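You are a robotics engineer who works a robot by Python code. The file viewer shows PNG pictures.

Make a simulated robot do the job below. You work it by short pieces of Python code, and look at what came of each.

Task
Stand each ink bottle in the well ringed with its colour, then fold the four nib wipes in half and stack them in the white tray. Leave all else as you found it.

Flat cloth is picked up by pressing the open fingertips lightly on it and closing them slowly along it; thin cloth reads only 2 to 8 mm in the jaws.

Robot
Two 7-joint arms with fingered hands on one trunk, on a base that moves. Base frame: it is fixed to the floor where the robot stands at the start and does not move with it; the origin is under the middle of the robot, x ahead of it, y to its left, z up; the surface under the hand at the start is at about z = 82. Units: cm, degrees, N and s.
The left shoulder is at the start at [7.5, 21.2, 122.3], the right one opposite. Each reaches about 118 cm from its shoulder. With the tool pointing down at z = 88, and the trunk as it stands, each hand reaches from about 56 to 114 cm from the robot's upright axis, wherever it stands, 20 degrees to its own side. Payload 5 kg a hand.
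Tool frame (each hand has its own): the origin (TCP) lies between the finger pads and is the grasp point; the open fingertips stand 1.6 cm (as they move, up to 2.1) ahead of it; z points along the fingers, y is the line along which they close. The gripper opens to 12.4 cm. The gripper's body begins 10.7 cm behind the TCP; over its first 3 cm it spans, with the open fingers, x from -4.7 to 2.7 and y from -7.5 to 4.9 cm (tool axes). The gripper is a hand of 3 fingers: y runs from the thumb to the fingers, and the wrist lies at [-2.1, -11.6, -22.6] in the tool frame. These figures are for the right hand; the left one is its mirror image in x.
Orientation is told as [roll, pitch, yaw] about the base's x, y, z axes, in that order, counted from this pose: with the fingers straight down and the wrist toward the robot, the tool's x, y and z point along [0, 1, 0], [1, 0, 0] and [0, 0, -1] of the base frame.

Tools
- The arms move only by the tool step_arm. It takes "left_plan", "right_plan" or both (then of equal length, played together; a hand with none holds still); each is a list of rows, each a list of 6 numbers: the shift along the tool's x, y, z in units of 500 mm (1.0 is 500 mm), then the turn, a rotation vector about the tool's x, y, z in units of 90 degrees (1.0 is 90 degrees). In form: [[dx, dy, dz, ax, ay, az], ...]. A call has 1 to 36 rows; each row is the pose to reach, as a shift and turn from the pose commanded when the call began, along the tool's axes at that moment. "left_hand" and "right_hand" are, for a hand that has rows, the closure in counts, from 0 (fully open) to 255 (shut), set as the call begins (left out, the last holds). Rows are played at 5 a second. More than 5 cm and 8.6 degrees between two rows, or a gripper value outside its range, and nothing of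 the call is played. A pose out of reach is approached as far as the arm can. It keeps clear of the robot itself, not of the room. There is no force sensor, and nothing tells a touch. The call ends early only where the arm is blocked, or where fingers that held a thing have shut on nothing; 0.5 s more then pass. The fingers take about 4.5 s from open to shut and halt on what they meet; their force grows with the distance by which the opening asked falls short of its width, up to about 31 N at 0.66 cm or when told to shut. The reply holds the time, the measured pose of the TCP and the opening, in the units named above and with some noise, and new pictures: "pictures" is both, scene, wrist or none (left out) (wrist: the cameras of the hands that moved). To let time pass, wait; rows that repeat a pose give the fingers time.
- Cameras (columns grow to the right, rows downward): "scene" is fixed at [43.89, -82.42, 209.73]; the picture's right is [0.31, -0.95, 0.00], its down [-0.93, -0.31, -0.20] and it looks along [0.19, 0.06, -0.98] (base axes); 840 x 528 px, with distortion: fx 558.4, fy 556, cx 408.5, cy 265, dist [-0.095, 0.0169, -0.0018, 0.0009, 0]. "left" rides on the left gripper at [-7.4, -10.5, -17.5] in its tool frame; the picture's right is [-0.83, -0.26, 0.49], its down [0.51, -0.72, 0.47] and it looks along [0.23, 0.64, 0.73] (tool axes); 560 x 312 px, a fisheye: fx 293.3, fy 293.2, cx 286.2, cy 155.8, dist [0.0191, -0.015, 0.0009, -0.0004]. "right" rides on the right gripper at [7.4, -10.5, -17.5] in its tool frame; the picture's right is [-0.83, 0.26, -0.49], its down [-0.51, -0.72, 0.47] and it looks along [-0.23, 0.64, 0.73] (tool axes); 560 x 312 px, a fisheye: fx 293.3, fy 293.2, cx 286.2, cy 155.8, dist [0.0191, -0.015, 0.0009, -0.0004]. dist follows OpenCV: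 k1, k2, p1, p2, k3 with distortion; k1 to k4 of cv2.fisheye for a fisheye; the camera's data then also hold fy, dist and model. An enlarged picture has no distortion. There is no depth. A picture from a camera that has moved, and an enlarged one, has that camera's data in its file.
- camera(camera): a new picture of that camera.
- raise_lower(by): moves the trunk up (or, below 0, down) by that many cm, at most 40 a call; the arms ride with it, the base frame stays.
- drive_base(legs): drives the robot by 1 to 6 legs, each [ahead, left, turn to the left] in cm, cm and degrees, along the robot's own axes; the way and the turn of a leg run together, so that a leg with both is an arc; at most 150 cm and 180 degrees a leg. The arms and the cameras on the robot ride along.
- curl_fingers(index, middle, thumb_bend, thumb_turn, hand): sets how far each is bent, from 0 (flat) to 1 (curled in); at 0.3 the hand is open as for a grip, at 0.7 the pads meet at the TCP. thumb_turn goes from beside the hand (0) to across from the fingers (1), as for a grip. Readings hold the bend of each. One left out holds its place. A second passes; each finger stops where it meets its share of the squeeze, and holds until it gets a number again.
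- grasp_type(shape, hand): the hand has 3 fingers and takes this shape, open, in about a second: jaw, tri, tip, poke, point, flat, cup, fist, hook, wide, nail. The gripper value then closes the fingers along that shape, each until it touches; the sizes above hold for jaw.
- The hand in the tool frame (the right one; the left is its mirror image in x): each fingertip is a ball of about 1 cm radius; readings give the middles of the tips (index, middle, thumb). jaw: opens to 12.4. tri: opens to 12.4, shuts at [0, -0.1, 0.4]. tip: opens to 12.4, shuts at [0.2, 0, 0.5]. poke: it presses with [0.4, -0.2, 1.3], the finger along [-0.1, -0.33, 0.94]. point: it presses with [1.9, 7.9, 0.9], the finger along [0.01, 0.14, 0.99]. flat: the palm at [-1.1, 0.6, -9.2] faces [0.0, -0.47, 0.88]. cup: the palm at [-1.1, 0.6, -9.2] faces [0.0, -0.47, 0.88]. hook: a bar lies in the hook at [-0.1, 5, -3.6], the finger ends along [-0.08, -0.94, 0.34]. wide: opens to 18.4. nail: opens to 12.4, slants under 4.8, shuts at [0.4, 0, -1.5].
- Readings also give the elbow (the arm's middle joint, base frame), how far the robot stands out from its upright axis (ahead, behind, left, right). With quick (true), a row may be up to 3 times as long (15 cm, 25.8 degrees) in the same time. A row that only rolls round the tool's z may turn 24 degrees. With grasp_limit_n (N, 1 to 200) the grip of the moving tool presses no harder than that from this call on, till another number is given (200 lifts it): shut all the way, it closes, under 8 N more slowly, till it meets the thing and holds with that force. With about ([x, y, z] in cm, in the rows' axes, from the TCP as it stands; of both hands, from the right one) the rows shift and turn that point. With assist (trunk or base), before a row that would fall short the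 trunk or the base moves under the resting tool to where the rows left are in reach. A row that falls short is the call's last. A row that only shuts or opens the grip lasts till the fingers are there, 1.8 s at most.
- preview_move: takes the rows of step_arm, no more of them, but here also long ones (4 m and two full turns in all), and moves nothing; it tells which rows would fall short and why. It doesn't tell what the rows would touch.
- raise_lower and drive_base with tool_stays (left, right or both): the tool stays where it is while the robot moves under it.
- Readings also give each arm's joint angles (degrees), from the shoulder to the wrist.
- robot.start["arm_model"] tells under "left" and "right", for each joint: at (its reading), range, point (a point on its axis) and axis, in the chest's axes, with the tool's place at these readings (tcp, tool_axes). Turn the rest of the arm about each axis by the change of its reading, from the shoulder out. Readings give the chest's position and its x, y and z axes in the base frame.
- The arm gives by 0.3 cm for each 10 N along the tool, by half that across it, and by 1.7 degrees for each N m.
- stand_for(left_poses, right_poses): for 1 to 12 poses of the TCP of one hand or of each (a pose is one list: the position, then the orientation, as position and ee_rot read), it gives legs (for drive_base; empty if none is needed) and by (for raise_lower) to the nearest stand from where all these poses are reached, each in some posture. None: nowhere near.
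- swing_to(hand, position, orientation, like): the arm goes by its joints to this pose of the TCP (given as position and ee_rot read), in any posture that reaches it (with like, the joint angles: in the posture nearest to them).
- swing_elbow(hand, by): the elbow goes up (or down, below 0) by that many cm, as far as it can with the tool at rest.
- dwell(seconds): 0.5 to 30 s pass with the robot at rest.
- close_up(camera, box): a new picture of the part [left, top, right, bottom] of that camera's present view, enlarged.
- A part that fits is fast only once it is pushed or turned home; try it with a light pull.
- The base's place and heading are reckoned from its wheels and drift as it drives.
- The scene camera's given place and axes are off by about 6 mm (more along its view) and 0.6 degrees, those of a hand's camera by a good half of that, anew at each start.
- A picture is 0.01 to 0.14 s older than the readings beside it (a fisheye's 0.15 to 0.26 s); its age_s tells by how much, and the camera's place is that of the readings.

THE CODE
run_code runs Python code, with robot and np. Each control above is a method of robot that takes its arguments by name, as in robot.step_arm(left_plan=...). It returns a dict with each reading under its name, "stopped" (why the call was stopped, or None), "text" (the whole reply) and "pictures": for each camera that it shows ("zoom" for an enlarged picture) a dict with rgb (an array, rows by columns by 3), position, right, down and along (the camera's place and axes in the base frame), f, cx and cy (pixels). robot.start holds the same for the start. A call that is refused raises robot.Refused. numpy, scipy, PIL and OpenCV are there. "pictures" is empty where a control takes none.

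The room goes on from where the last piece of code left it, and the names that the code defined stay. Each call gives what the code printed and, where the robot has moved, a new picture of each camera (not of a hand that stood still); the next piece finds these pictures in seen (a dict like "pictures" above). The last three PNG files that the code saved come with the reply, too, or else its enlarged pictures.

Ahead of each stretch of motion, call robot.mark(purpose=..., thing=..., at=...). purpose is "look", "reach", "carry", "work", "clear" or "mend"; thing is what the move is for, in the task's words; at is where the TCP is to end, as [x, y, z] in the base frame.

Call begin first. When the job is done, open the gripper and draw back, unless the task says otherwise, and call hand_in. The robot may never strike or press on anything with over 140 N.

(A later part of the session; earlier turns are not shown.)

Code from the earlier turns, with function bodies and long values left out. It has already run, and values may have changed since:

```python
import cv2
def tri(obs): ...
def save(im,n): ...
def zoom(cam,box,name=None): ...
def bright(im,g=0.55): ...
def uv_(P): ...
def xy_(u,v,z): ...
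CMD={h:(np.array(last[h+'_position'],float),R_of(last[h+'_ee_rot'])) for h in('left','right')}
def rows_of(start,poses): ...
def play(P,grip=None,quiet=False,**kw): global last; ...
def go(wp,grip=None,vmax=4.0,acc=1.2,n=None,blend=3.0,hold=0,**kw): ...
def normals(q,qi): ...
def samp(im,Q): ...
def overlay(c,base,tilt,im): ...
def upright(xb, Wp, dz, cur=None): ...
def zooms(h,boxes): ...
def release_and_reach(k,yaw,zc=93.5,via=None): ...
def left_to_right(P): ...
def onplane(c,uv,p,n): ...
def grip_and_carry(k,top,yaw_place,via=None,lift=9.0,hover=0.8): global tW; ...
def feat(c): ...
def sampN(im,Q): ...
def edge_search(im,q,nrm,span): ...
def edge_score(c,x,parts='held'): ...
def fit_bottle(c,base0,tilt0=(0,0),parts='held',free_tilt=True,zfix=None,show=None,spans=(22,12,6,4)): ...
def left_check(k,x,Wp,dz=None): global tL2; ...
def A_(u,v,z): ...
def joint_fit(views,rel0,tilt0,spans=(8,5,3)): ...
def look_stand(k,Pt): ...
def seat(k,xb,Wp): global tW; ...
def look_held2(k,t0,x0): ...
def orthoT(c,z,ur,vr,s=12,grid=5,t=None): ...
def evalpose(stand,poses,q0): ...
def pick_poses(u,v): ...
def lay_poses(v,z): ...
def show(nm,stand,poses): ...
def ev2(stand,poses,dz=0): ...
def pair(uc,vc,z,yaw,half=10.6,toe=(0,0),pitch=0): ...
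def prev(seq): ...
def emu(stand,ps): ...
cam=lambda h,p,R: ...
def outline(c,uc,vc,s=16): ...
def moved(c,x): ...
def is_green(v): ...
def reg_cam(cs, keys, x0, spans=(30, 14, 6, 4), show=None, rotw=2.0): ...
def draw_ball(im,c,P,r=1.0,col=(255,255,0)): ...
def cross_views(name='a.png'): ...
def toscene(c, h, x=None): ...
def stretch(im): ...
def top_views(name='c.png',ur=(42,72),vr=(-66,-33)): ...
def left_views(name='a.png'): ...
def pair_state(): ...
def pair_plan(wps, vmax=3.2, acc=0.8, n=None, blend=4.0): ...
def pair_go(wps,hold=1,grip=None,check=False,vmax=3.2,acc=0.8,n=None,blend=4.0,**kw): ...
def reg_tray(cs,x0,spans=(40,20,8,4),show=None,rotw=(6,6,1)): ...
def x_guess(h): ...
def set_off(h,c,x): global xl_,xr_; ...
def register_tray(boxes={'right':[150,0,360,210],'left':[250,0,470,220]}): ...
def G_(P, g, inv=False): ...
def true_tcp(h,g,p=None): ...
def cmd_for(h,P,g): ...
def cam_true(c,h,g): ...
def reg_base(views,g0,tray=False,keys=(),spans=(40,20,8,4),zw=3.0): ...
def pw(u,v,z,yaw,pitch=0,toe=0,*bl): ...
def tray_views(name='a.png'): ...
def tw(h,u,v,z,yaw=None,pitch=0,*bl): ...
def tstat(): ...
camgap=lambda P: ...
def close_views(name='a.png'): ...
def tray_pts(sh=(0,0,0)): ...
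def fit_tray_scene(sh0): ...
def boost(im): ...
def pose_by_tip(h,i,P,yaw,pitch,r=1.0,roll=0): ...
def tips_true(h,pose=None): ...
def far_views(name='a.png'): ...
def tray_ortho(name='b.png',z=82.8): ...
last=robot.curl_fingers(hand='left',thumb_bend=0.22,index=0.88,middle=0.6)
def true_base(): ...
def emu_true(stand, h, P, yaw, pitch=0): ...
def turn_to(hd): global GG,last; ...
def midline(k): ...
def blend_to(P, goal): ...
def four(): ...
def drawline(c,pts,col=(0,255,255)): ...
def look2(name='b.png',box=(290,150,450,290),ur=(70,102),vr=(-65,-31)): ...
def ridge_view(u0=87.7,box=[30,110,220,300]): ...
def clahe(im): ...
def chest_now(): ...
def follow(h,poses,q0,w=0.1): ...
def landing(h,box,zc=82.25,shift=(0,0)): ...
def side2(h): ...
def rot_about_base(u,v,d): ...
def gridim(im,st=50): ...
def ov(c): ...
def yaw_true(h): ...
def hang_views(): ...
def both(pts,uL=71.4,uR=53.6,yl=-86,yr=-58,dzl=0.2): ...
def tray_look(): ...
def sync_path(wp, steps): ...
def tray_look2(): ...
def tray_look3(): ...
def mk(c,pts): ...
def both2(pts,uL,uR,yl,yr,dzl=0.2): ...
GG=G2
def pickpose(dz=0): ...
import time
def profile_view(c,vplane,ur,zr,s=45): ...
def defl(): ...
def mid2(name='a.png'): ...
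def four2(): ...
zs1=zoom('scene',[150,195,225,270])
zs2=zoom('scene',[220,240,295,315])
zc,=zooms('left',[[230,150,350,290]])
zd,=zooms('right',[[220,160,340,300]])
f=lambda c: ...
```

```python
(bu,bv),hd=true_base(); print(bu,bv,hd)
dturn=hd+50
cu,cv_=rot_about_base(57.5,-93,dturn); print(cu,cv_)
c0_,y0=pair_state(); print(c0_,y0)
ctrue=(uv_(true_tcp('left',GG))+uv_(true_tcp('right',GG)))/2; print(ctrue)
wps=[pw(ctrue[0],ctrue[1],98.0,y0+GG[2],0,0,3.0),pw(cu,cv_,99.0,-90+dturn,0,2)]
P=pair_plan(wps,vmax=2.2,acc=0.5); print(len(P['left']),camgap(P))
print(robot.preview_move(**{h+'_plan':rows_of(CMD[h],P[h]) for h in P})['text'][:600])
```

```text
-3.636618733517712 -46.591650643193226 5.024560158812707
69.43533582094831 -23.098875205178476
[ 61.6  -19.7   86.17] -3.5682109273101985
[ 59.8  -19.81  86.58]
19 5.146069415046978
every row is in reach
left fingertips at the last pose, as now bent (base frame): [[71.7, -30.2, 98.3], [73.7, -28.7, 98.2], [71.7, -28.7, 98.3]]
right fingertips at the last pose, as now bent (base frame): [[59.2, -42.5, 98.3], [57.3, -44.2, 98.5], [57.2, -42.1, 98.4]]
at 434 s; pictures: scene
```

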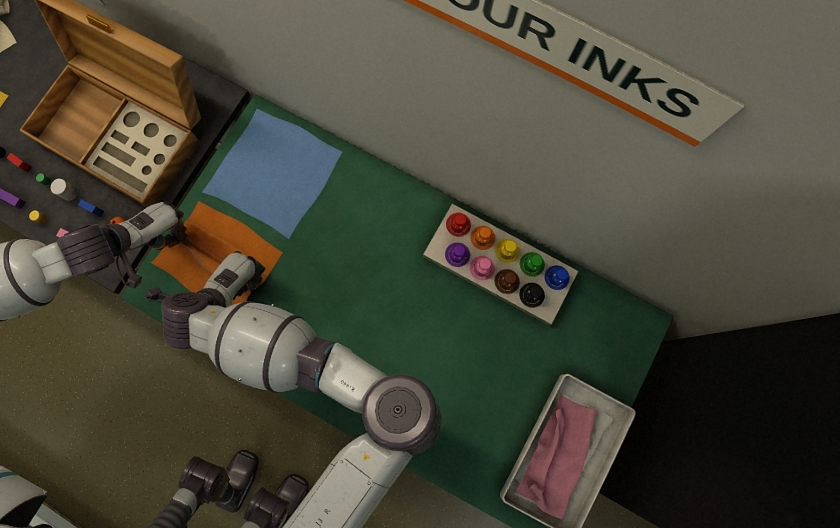

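```python
wps=[pw(ctrue[0],ctrue[1],98.0,y0+GG[2],0,0)]
robot.mark(purpose='carry',thing='orange nib wipe',at=[float(x) for x in xy_(*wps[0][:3])])
r=pair_go(wps,hold=0,vmax=1.8,acc=0.4,quiet=True); defl()
time.sleep(2.0)
cr=cam_true(zooms('right',[[0,40,330,312]])[0],'right',GG); cl=cam_true(zooms('left',[[250,30,560,312]])[0],'left',GG)
save(np.hstack([cv2.resize(bright(c['rgb'],.6),(760,640),interpolation=cv2.INTER_CUBIC) for c in (cr,cl)]),'a.png'); four2()
```

```text
left rot defl [ 0.05 -0.    0.08] pos [ 0.   -0.08 -0.04] tips [[-1.03, 0.05, 0.43], [1.5, 0.4, 0.48], [0.04, -1.06, 0.31]]
right rot defl [-0.2  -0.2  -0.02] pos [-0.06 -0.06 -0.02] tips [[1.08, 0.16, 0.4], [-1.62, 0.03, 0.24], [-0.1, -1.49, 0.28]]
at 439 s; pictures: scene, right, left, a.png, b.png
```

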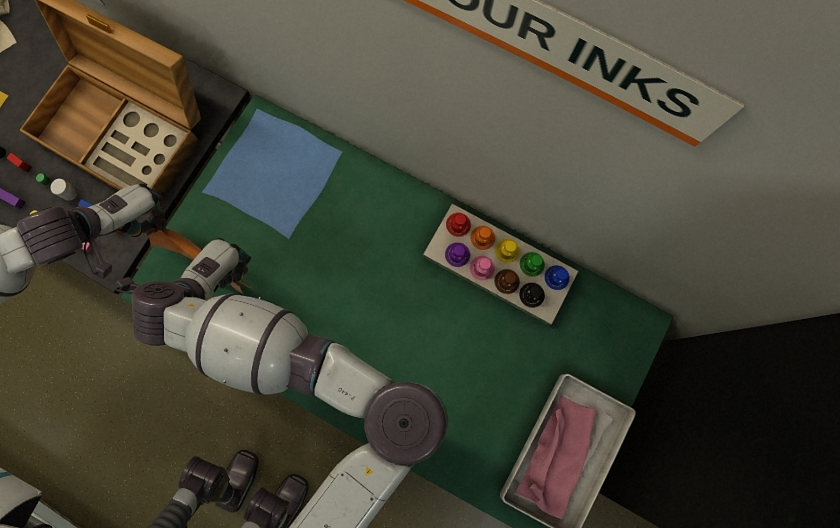

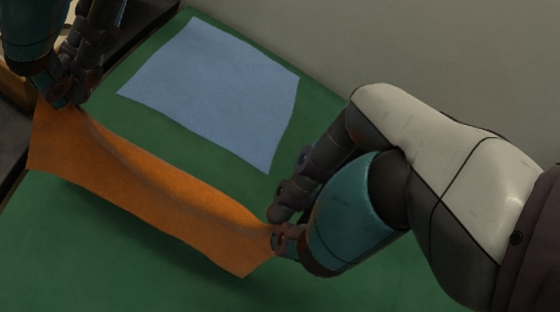

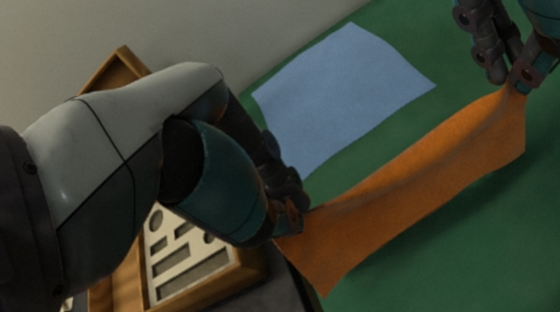

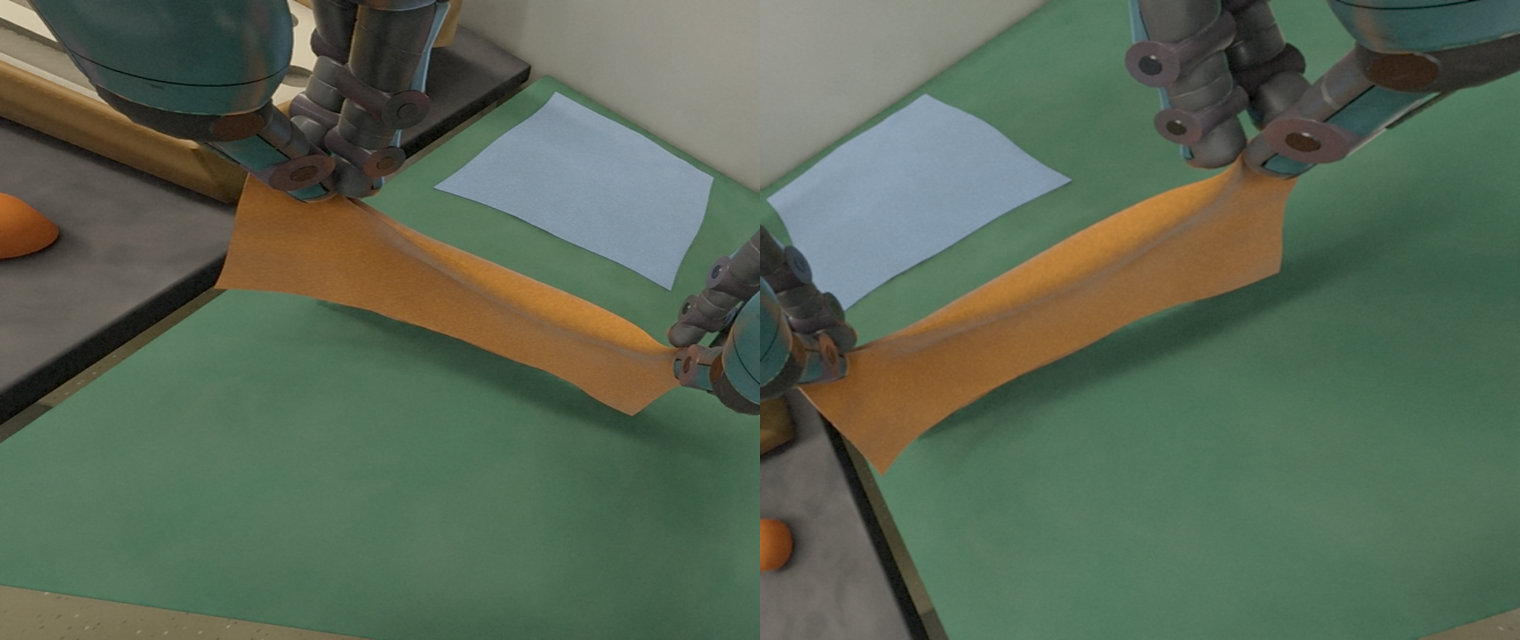

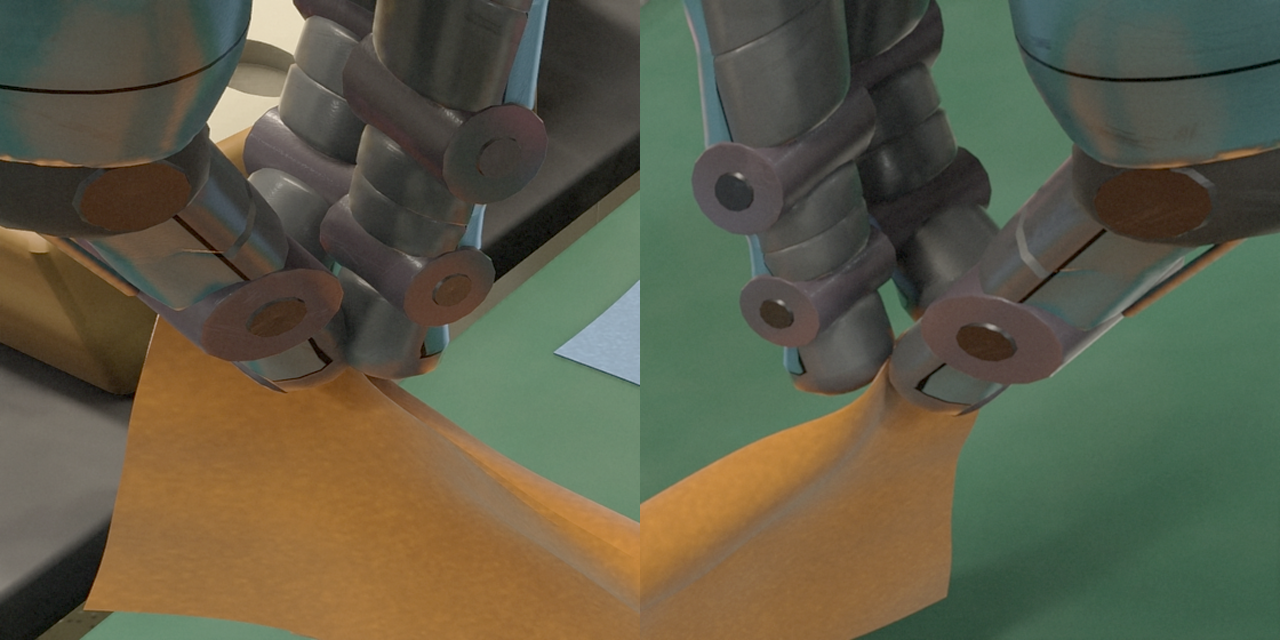

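```python
def rs(c,x,y,W=760,H=640): h,w=c['rgb'].shape[:2]; return ((x+.5)*w/W-.5,(y+.5)*h/H-.5)
for a,b in (((215,288),(124,474)),((632,415),(518,272))):
    out=tri([(cr,rs(cr,*a)),(cl,rs(cl,*b))]); print(out, uv_(out[0]) if isinstance(out,tuple) else uv_(out))
tstat()
zs=zoom('scene',[120,200,280,330]); save(bright(zs['rgb'],.6),'a.png')
```

```text
(array([ 53.22, -17.02,  87.47]), [0.04, 0.04]) [55.51 -6.36 87.47]
(array([ 49.72, -42.17,  85.43]), [0.02, 0.02]) [ 56.96 -31.71  85.43]
left true [60.37 -9.85 98.06] meas-cmd [-0.07  0.02  0.04]
right true [ 59.09 -29.81  98.  ] meas-cmd [-0.08 -0.04  0.02]
at 439 s; pictures: a.png
```

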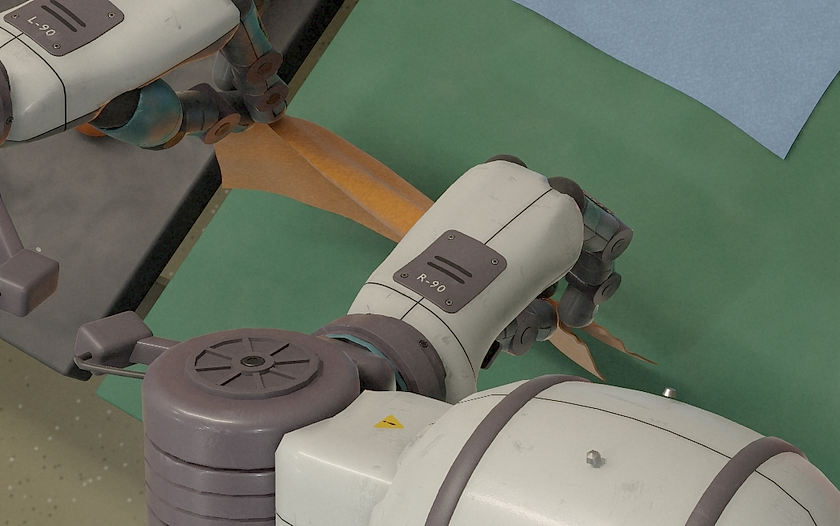

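```python
wps=[pw(cu,cv_,99.0,-90+dturn,0,2)]
robot.mark(purpose='carry',thing='orange nib wipe',at=[float(x) for x in xy_(57.5,-93,99)])
r=pair_go(wps,hold=0,vmax=2.4,acc=0.5,quiet=True)
if not r['stopped']:
    turn_to(-51)
    time.sleep(2.0)
    vw=[('right',zooms('right',[[150,100,362,312]])[0]),('left',zooms('left',[[300,60,540,300]])[0])]
    g=reg_base(vw,GG,tray=True,spans=(24,12,6,4))
```

```text
left uv [ 71.68 -89.34  98.65] rot [0.1, -0.6, -98.3] w 0.0 q [86.9, 49.2, -47.7, 95.6, 73.8, -71.3, -4.3] elb [ 64.45 -36.08 108.01] tips [[-1.03, 0.05, 0.43], [1.5, 0.4, 0.48], [0.02, -0.97, 0.43]]
right uv [ 52.2  -90.32  98.69] rot [0.0, -0.5, -94.5] w 0.01 q [128.6, 12.7, -103.8, 104.8, 67.7, -99.5, 127.6] elb [  14.84 -105.84  130.99] tips [[1.08, 0.16, 0.4], [-1.62, 0.03, 0.24], [-0.1, -1.49, 0.28]]
t 444.9 stopped None base [-10.82, -46.02, -58.1] chest [-7.62, -50.49, 123.99]
turned -55.196610993904144 [ -0.03  -0.34 -52.3 ] guess (array([ -3.6 , -46.93]), np.float64(-49.68123984118729))
g [-2.69  0.21 -1.63  0.38] mean err 1.07 [14, 42] true L [ 67.94 -91.57  99.2 ] R [ 48.1  -92.3   99.15]
at 447 s; pictures: scene, right, left, a.png
```

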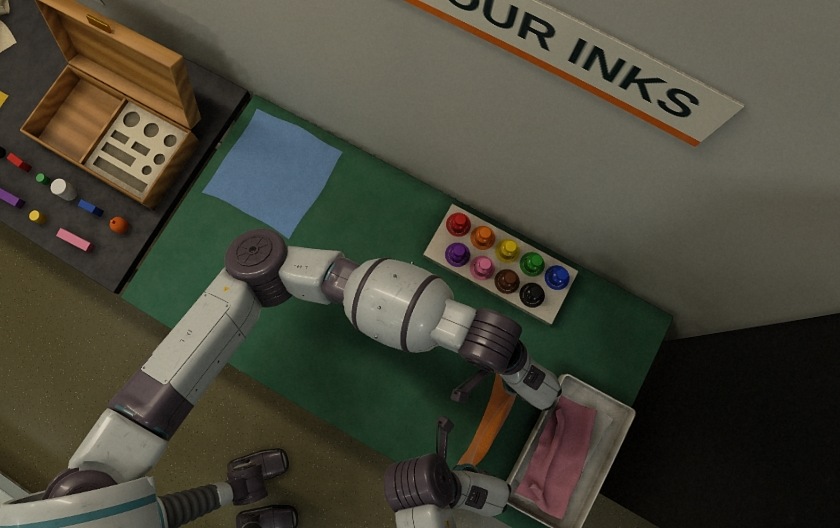

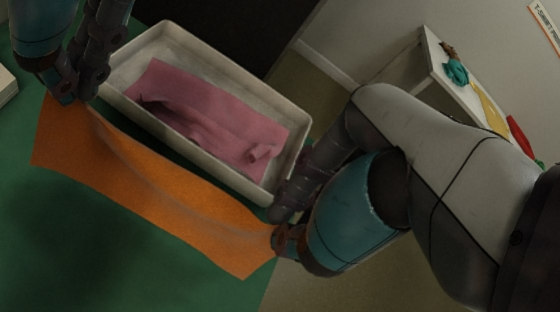

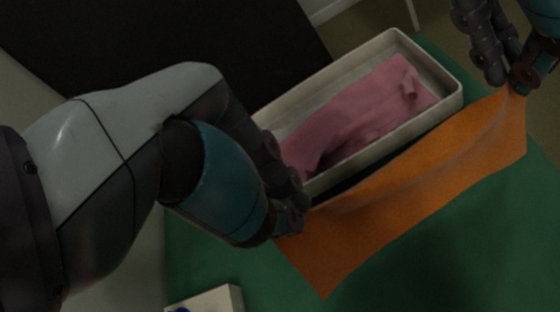

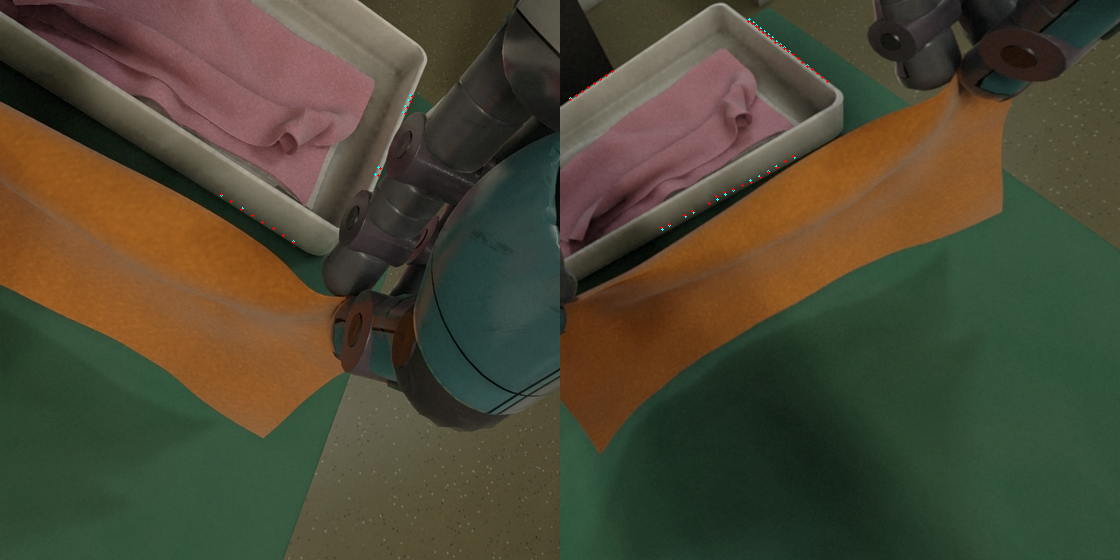

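```python
vw=[('right',zooms('right',[[90,5,320,225]])[0]),('left',zooms('left',[[245,10,475,220]])[0])]
g=reg_base(vw,g,tray=True,spans=(12,6,4))
cs=zoom('scene',[470,350,650,528])
save(np.hstack([bright(orthoT(c,85.7,(42,80),(-123,-96),15),.65) for c in (cam_true(vw[0][1],'right',g),cam_true(vw[1][1],'left',g),cs)]),'b.png')
```

```text
g [-1.77  0.71 -2.46  0.26] mean err 0.55 [60, 46] true L [ 68.1  -91.94  99.08] R [ 48.25 -92.39  99.03]
at 447 s; pictures: a.png, b.png
```

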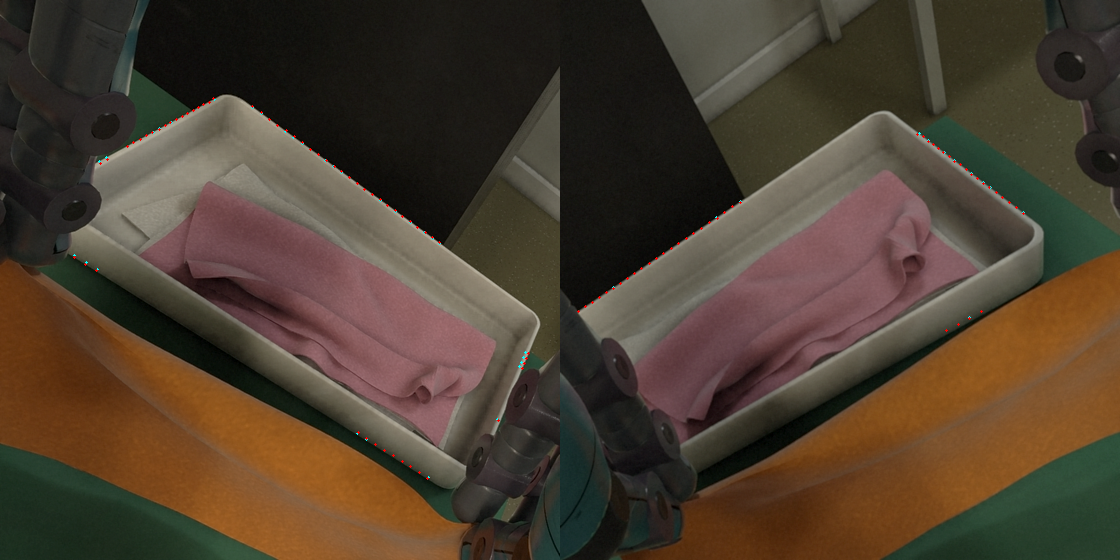

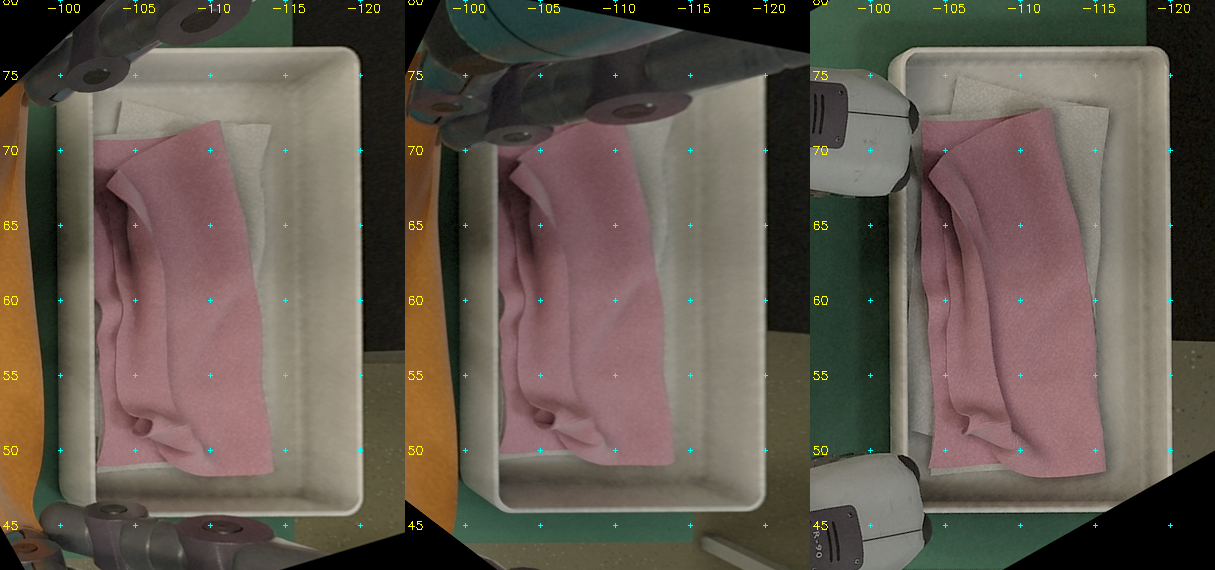

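```python
GG=np.array(g); (bu,bv),hd=true_base(); print(bu,bv,hd); tstat()
wps=[pw(60.5,-100.5,94.8,-90,4,0,4),pw(60.5,-109,90.6,-90,13,0,4),pw(60.5,-115.7,87.6,-90,20,0)]
P=pair_plan(wps,vmax=1.8,acc=0.4); print(len(P['left']),camgap(P))
print(robot.preview_move(**{h+'_plan':rows_of(CMD[h],P[h]) for h in P})['text'][:900])
for h in P: print(h,tips_true(h,P[h][-1]).round(1))
```

```text
-3.5511543976481725 -46.8902228516843 -49.35649288674189
left true [ 68.1  -91.94  99.08] meas-cmd [0. 0. 0.]
right true [ 48.25 -92.39  99.03] meas-cmd [0. 0. 0.]
21 5.446689634046791
left hand would fall short: row 21 (row 21: the arm is stretched; short by 0.4 cm and 0.0 degrees; the last pose is in reach with the trunk moved by -10.0 cm; with assist the robot looks for a place from which the rows are in reach)
left fingertips at the last pose, as now bent (base frame): [[50.7, -125.1, 86.8], [53.1, -125.7, 86.6], [51.8, -124.2, 87.2]]
right fingertips at the last pose, as now bent (base frame): [[33.4, -122.4, 86.8], [30.8, -122.1, 87.0], [32.4, -120.8, 87.5]]
left [[  69.4 -115.5   86.2]
 [  71.9 -115.8   86. ]
 [  70.4 -114.5   86.4]]
right [[  51.7 -115.8   86.2]
 [  49.  -115.9   86.3]
 [  50.4 -114.4   86.7]]
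at 447 s; pictures: scene
```

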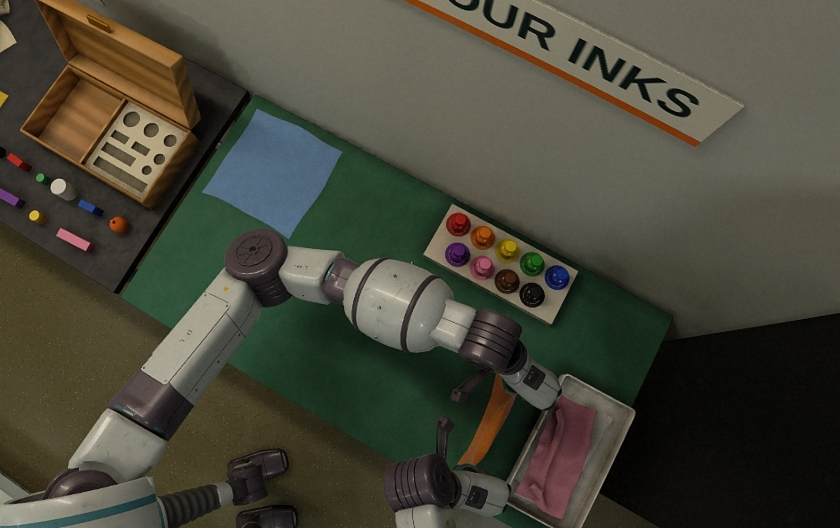

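```python
for pit in (8,12,15):
    for vv in (-116,-117.5,-118.5):
        wps=[pw(60.5,-100.5,94.8,-90,pit*.2,0,4),pw(60.5,-109,90.6,-90,pit*.65,0,4),pw(60.5,vv,87.4,-90,pit,0)]
        P=pair_plan(wps,vmax=1.8,acc=0.4)
        print(pit,vv,robot.preview_move(**{h+'_plan':rows_of(CMD[h],P[h]) for h in P})['text'][:110].split('\n')[0])
```

```text
8 -116 every row is in reach
8 -117.5 every row is in reach
8 -118.5 every row is in reach
12 -116 every row is in reach
12 -117.5 every row is in reach
12 -118.5 every row is in reach
15 -116 every row is in reach
15 -117.5 every row is in reach
15 -118.5 left hand would fall short: row 21, 22 (row 21: the arm is stretched; short by 0.8 cm and 0.0 degrees; the las
at 447 s; pictures: scene
```

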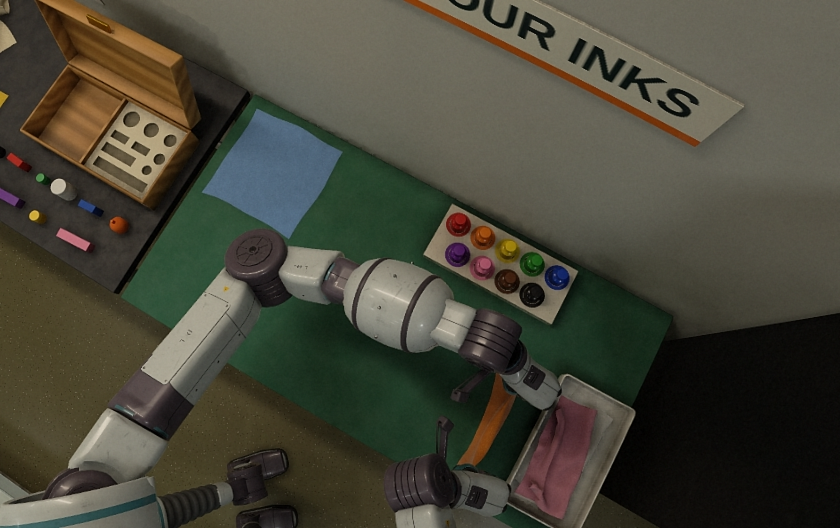

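```python
pit=13
wps=[pw(60.5,-100.5,94.8,-90,pit*.2,0,4),pw(60.5,-109,90.8,-90,pit*.65,0,4),pw(60.5,-115.3,87.7,-90,pit,0)]
robot.mark(purpose='carry',thing='orange nib wipe',at=[float(x) for x in xy_(*wps[-1][:3])])
r=pair_go(wps,hold=1,vmax=1.7,acc=0.35,quiet=True); defl(); tstat()
time.sleep(1.5)
def tray_look4():
    cr=cam_true(zooms('right',[[0,40,320,312]])[0],'right',GG); cl=cam_true(zooms('left',[[250,30,560,312]])[0],'left',GG); cs=zoom('scene',[470,350,650,528])
    save(np.hstack([cv2.resize(bright(c['rgb'],.6),(760,640),interpolation=cv2.INTER_CUBIC) for c in (cr,cl)]),'a.png')
    save(np.hstack([bright(orthoT(c,84.3,(44,79),(-122,-98),17),.65) for c in (cr,cl,cs)]),'b.png'); return cr,cl,cs
cr,cl,cs=tray_look4()
```

```text
left rot defl [ 0.    0.27 -0.13] pos [-0.02  0.01  0.02] tips [[-1.03, 0.05, 0.43], [1.5, 0.4, 0.48], [0.02, -0.97, 0.43]]
right rot defl [ 0.23  0.11 -0.03] pos [-0.05  0.05  0.02] tips [[1.08, 0.16, 0.4], [-1.62, 0.03, 0.24], [-0.1, -1.49, 0.28]]
left true [  70.41 -115.16   87.7 ] meas-cmd [-0.02 -0.01 -0.03]
right true [  50.53 -115.5    87.64] meas-cmd [-0.05 -0.04 -0.04]
at 452 s; pictures: scene, right, left, a.png, b.png
```

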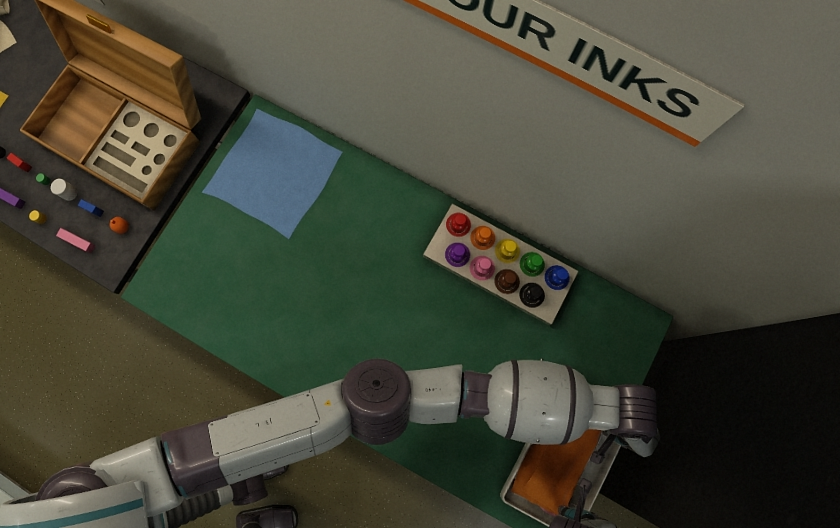

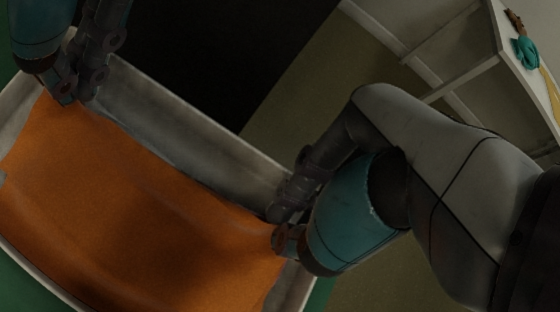

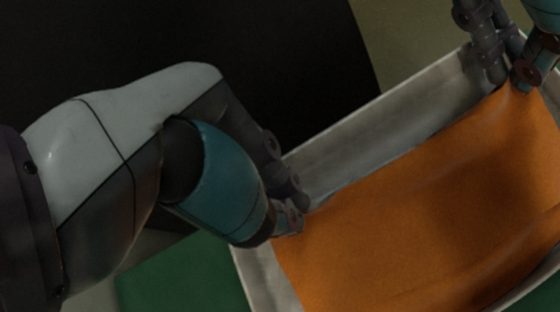

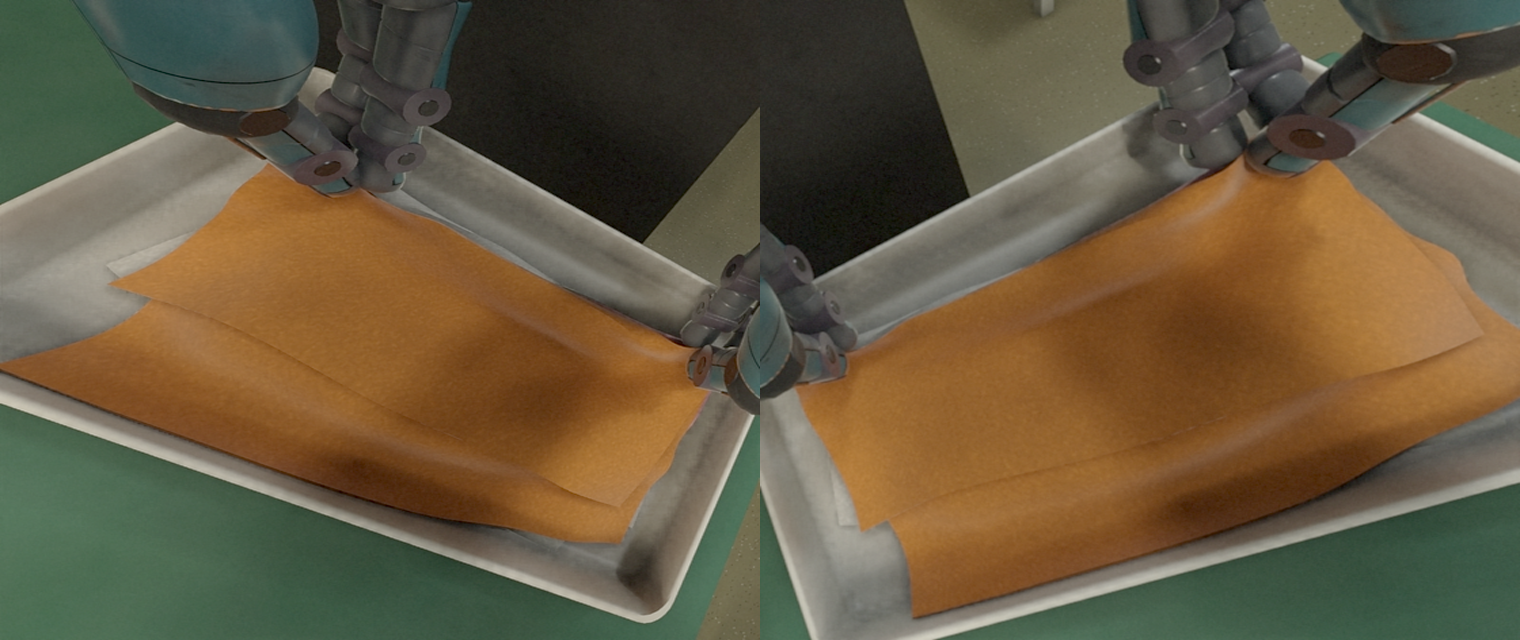

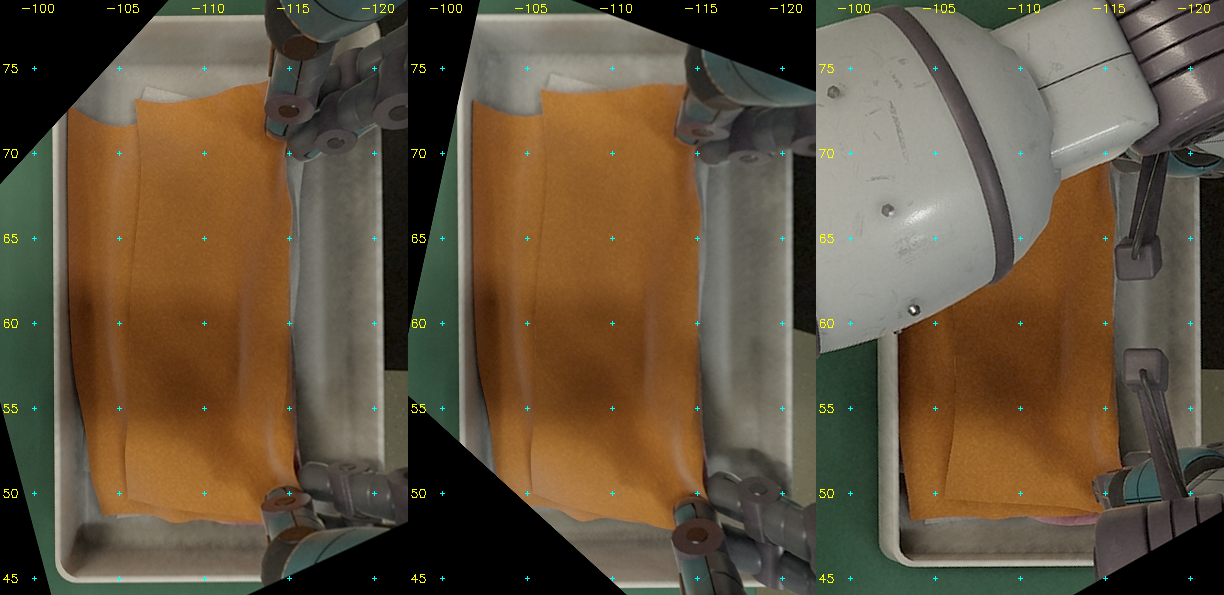

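```python
wps=[pw(60.5,-111.2,92.3,-90,-5,0,4),pw(60.5,-107.0,96.6,-90,-10,0)]
robot.mark(purpose='mend',thing='orange nib wipe',at=[float(x) for x in xy_(*wps[-1][:3])])
r=pair_go(wps,hold=1,vmax=1.4,acc=0.35,quiet=True,check=True); defl(); tstat()
time.sleep(2.0)
cr,cl,cs=tray_look4()
```

```text
left rot defl [-0.1  -0.01 -0.23] pos [ 0.06  0.03 -0.02] tips [[-1.03, 0.05, 0.43], [1.5, 0.4, 0.48], [0.02, -0.97, 0.43]]
right rot defl [-0.09  0.1   0.07] pos [0.01 0.08 0.03] tips [[1.08, 0.16, 0.4], [-1.62, 0.03, 0.24], [-0.1, -1.49, 0.28]]
left true [  70.48 -106.88   96.64] meas-cmd [ 0.05 -0.04  0.01]
right true [  50.58 -107.22   96.54] meas-cmd [ 0.   -0.08 -0.04]
at 457 s; pictures: scene, right, left, a.png, b.png
```

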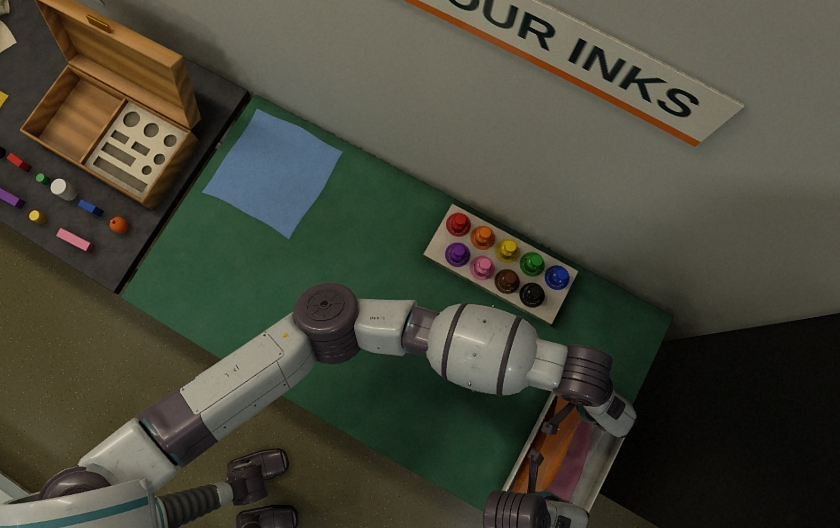

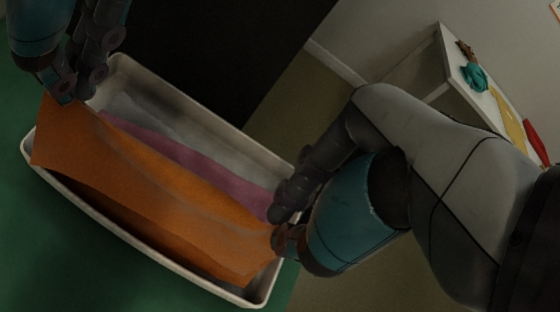

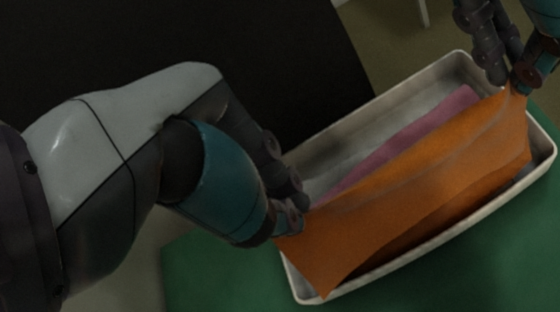

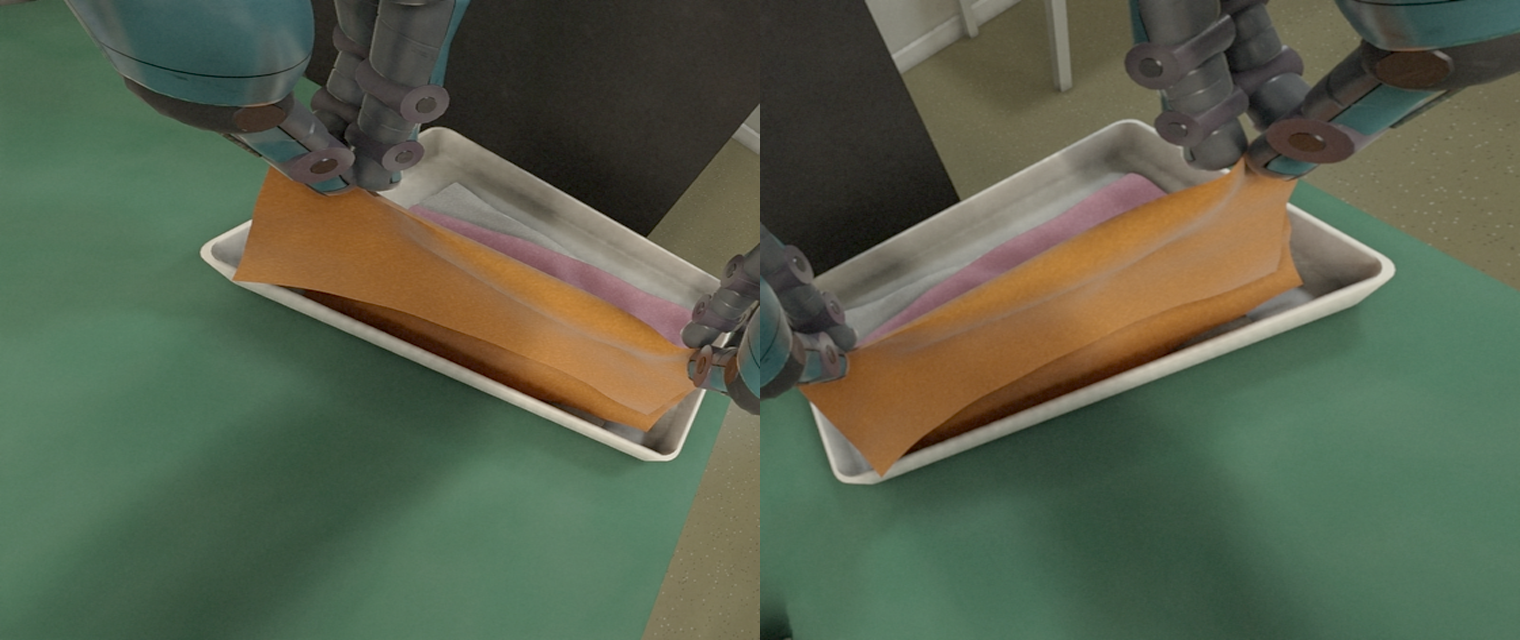

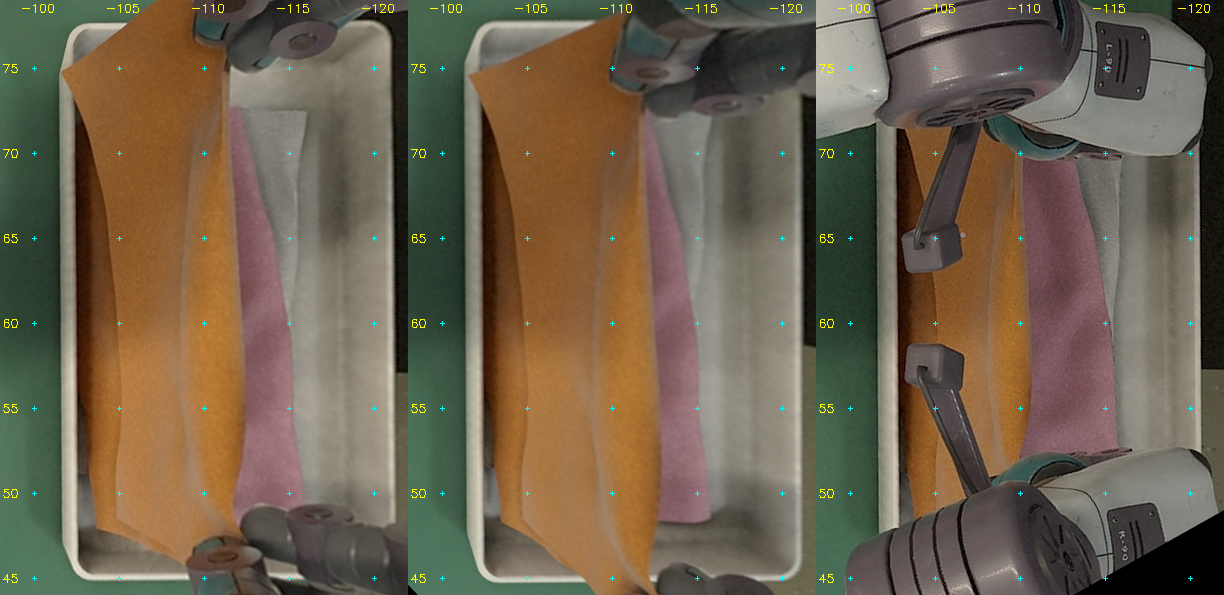

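```python
for a,b in (((233,281),(122,476)),((648,415),(517,272)),((649,432),(541,286))):
    out=tri([(cr,rs(cr,*a)),(cl,rs(cl,*b))]); print(uv_(out[0]),out[1])
```

```text
[  74.14 -101.39   85.31] [0.0, 0.0]
[  48.23 -104.91   83.62] [0.12, 0.12]
[  46.44 -104.4    80.26] [0.14, 0.14]
at 457 s; pictures: none, as the robot has not moved
```

```python
wps=[pw(60.4,-108.8,95.6,-90,1,0,1.5),pw(60.4,-109.9,92.2,-89.3,3,0,3),pw(60.4,-112.2,89.1,-88.2,6,0,3),pw(60.4,-114.5,86.9,-87.2,8,0)]
robot.mark(purpose='carry',thing='orange nib wipe',at=[float(x) for x in xy_(*wps[-1][:3])])
r=pair_go(wps,hold=1,vmax=1.2,acc=0.3,quiet=True,check=True); defl(); tstat()
time.sleep(1.5)
cr,cl,cs=tray_look4()
```

```text
left rot defl [ 0.1   0.17 -0.13] pos [-0.05  0.06  0.07] tips [[-1.03, 0.05, 0.43], [1.5, 0.4, 0.48], [0.02, -0.97, 0.43]]
right rot defl [ 0.03 -0.15 -0.06] pos [ 0.01 -0.04 -0.03] tips [[1.08, 0.16, 0.4], [-1.62, 0.03, 0.24], [-0.1, -1.49, 0.28]]
left true [  70.27 -113.93   86.85] meas-cmd [-0.05 -0.05 -0.08]
right true [  50.49 -115.09   86.91] meas-cmd [0.01 0.04 0.03]
at 460 s; pictures: scene, right, left, a.png, b.png
```

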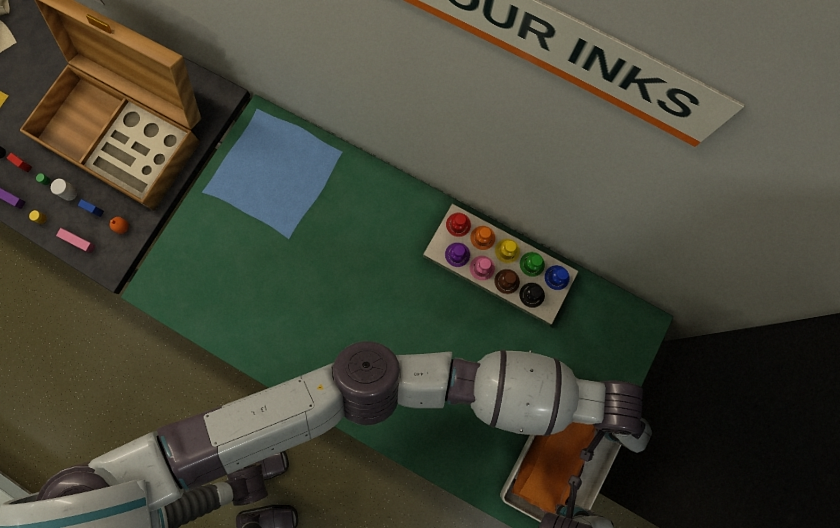

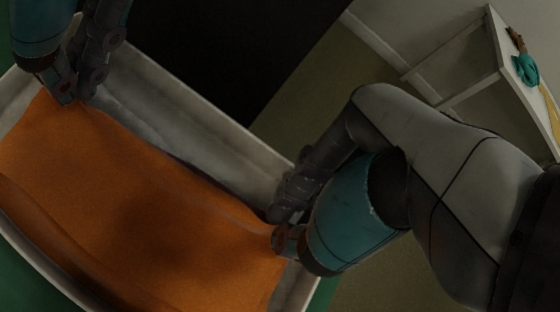

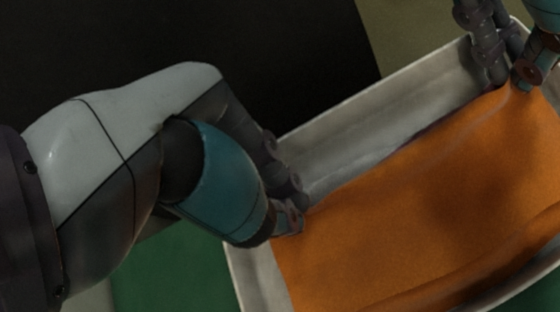

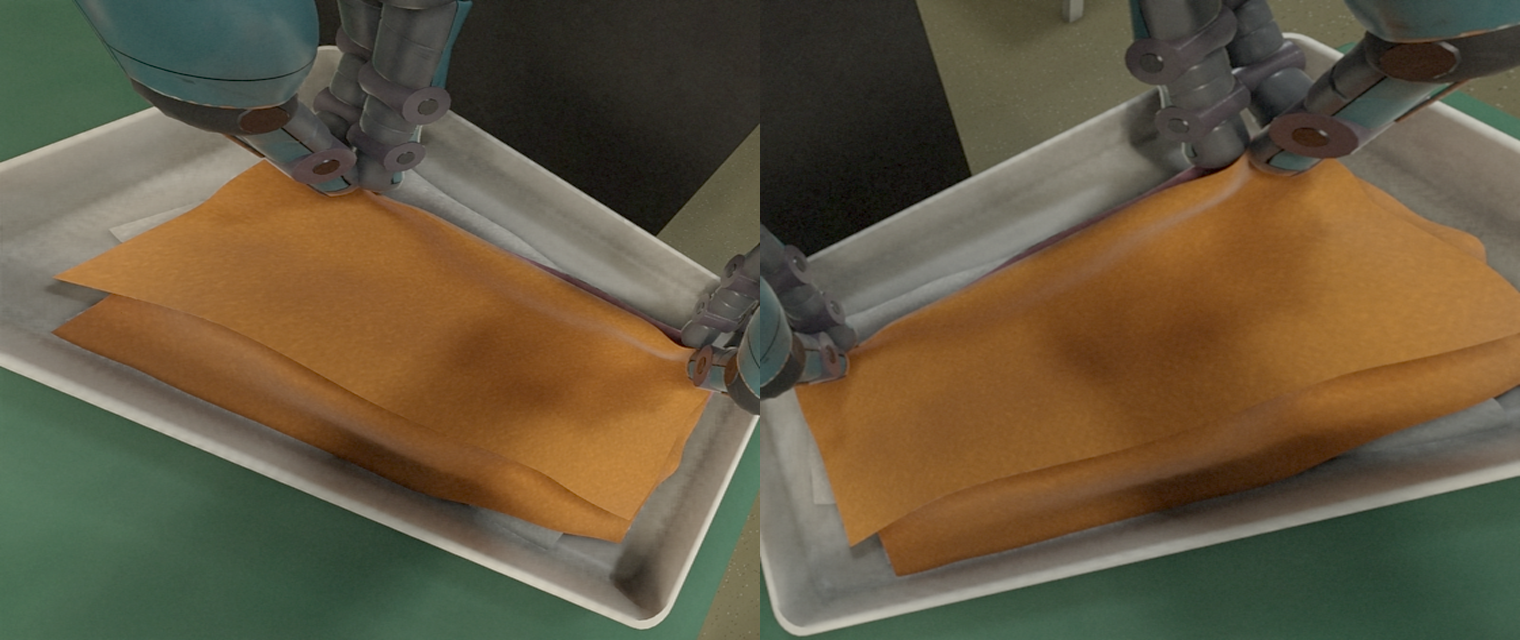

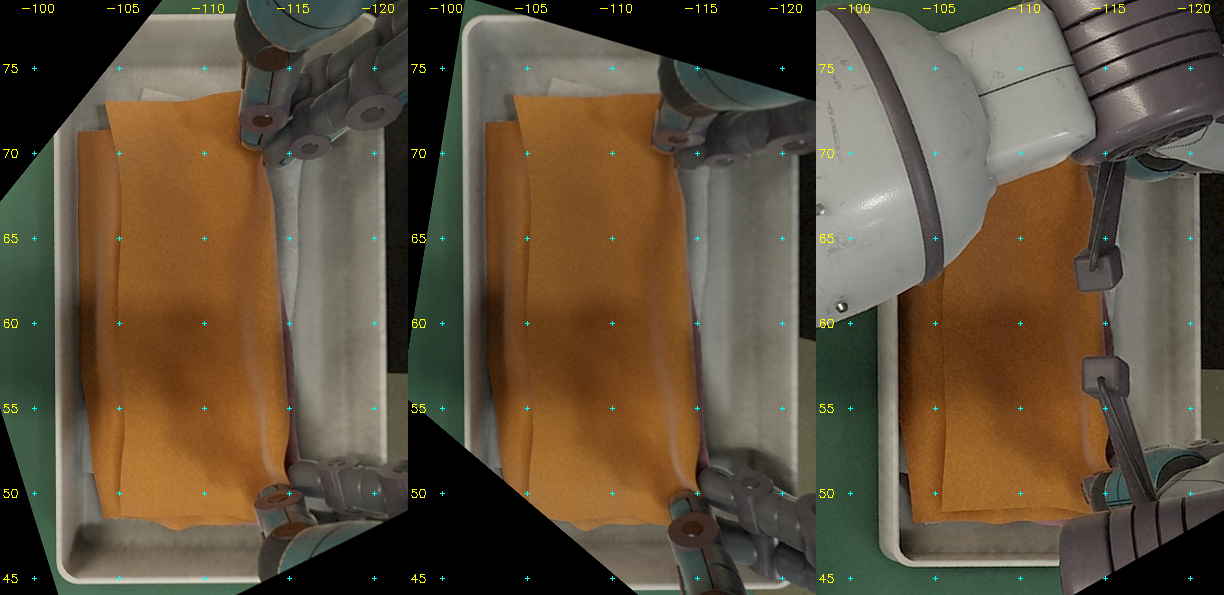

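```python
wps=[pw(60.4,-114.95,85.8,-88.3,0,0)]
robot.mark(purpose='carry',thing='orange nib wipe',at=[float(x) for x in xy_(*wps[-1][:3])])
r=pair_go(wps,hold=0,vmax=0.6,acc=0.3,quiet=True)
wps=[pw(60.4,-115.2,91.0,-88.3,-3,0)]
robot.mark(purpose='clear',thing='orange nib wipe',at=[float(x) for x in xy_(*wps[-1][:3])])
P=pair_plan(wps,vmax=1.3,acc=0.35)
for h in P: P[h]=[CMD[h]]*4+P[h]
r=play(P,{'left':212,'right':212},quiet=True); defl(); tstat()
time.sleep(1.5)
cr,cl,cs=tray_look4()
```

```text
left rot defl [ 0.1   0.18 -0.13] pos [-0.02  0.03  0.04] tips [[-0.94, 2.0, 0.54], [1.61, 2.11, 0.55], [0.01, -2.21, 0.4]]
right rot defl [ 0.12  0.25 -0.1 ] pos [0.01 0.02 0.01] tips [[0.92, 2.0, 0.48], [-1.48, 1.96, 0.55], [0.01, -2.09, 0.41]]
left true [  70.3  -114.78   90.98] meas-cmd [-0.02 -0.02 -0.05]
right true [  50.49 -115.66   90.96] meas-cmd [ 0.   -0.02 -0.02]
at 465 s; pictures: scene, right, left, a.png, b.png
```

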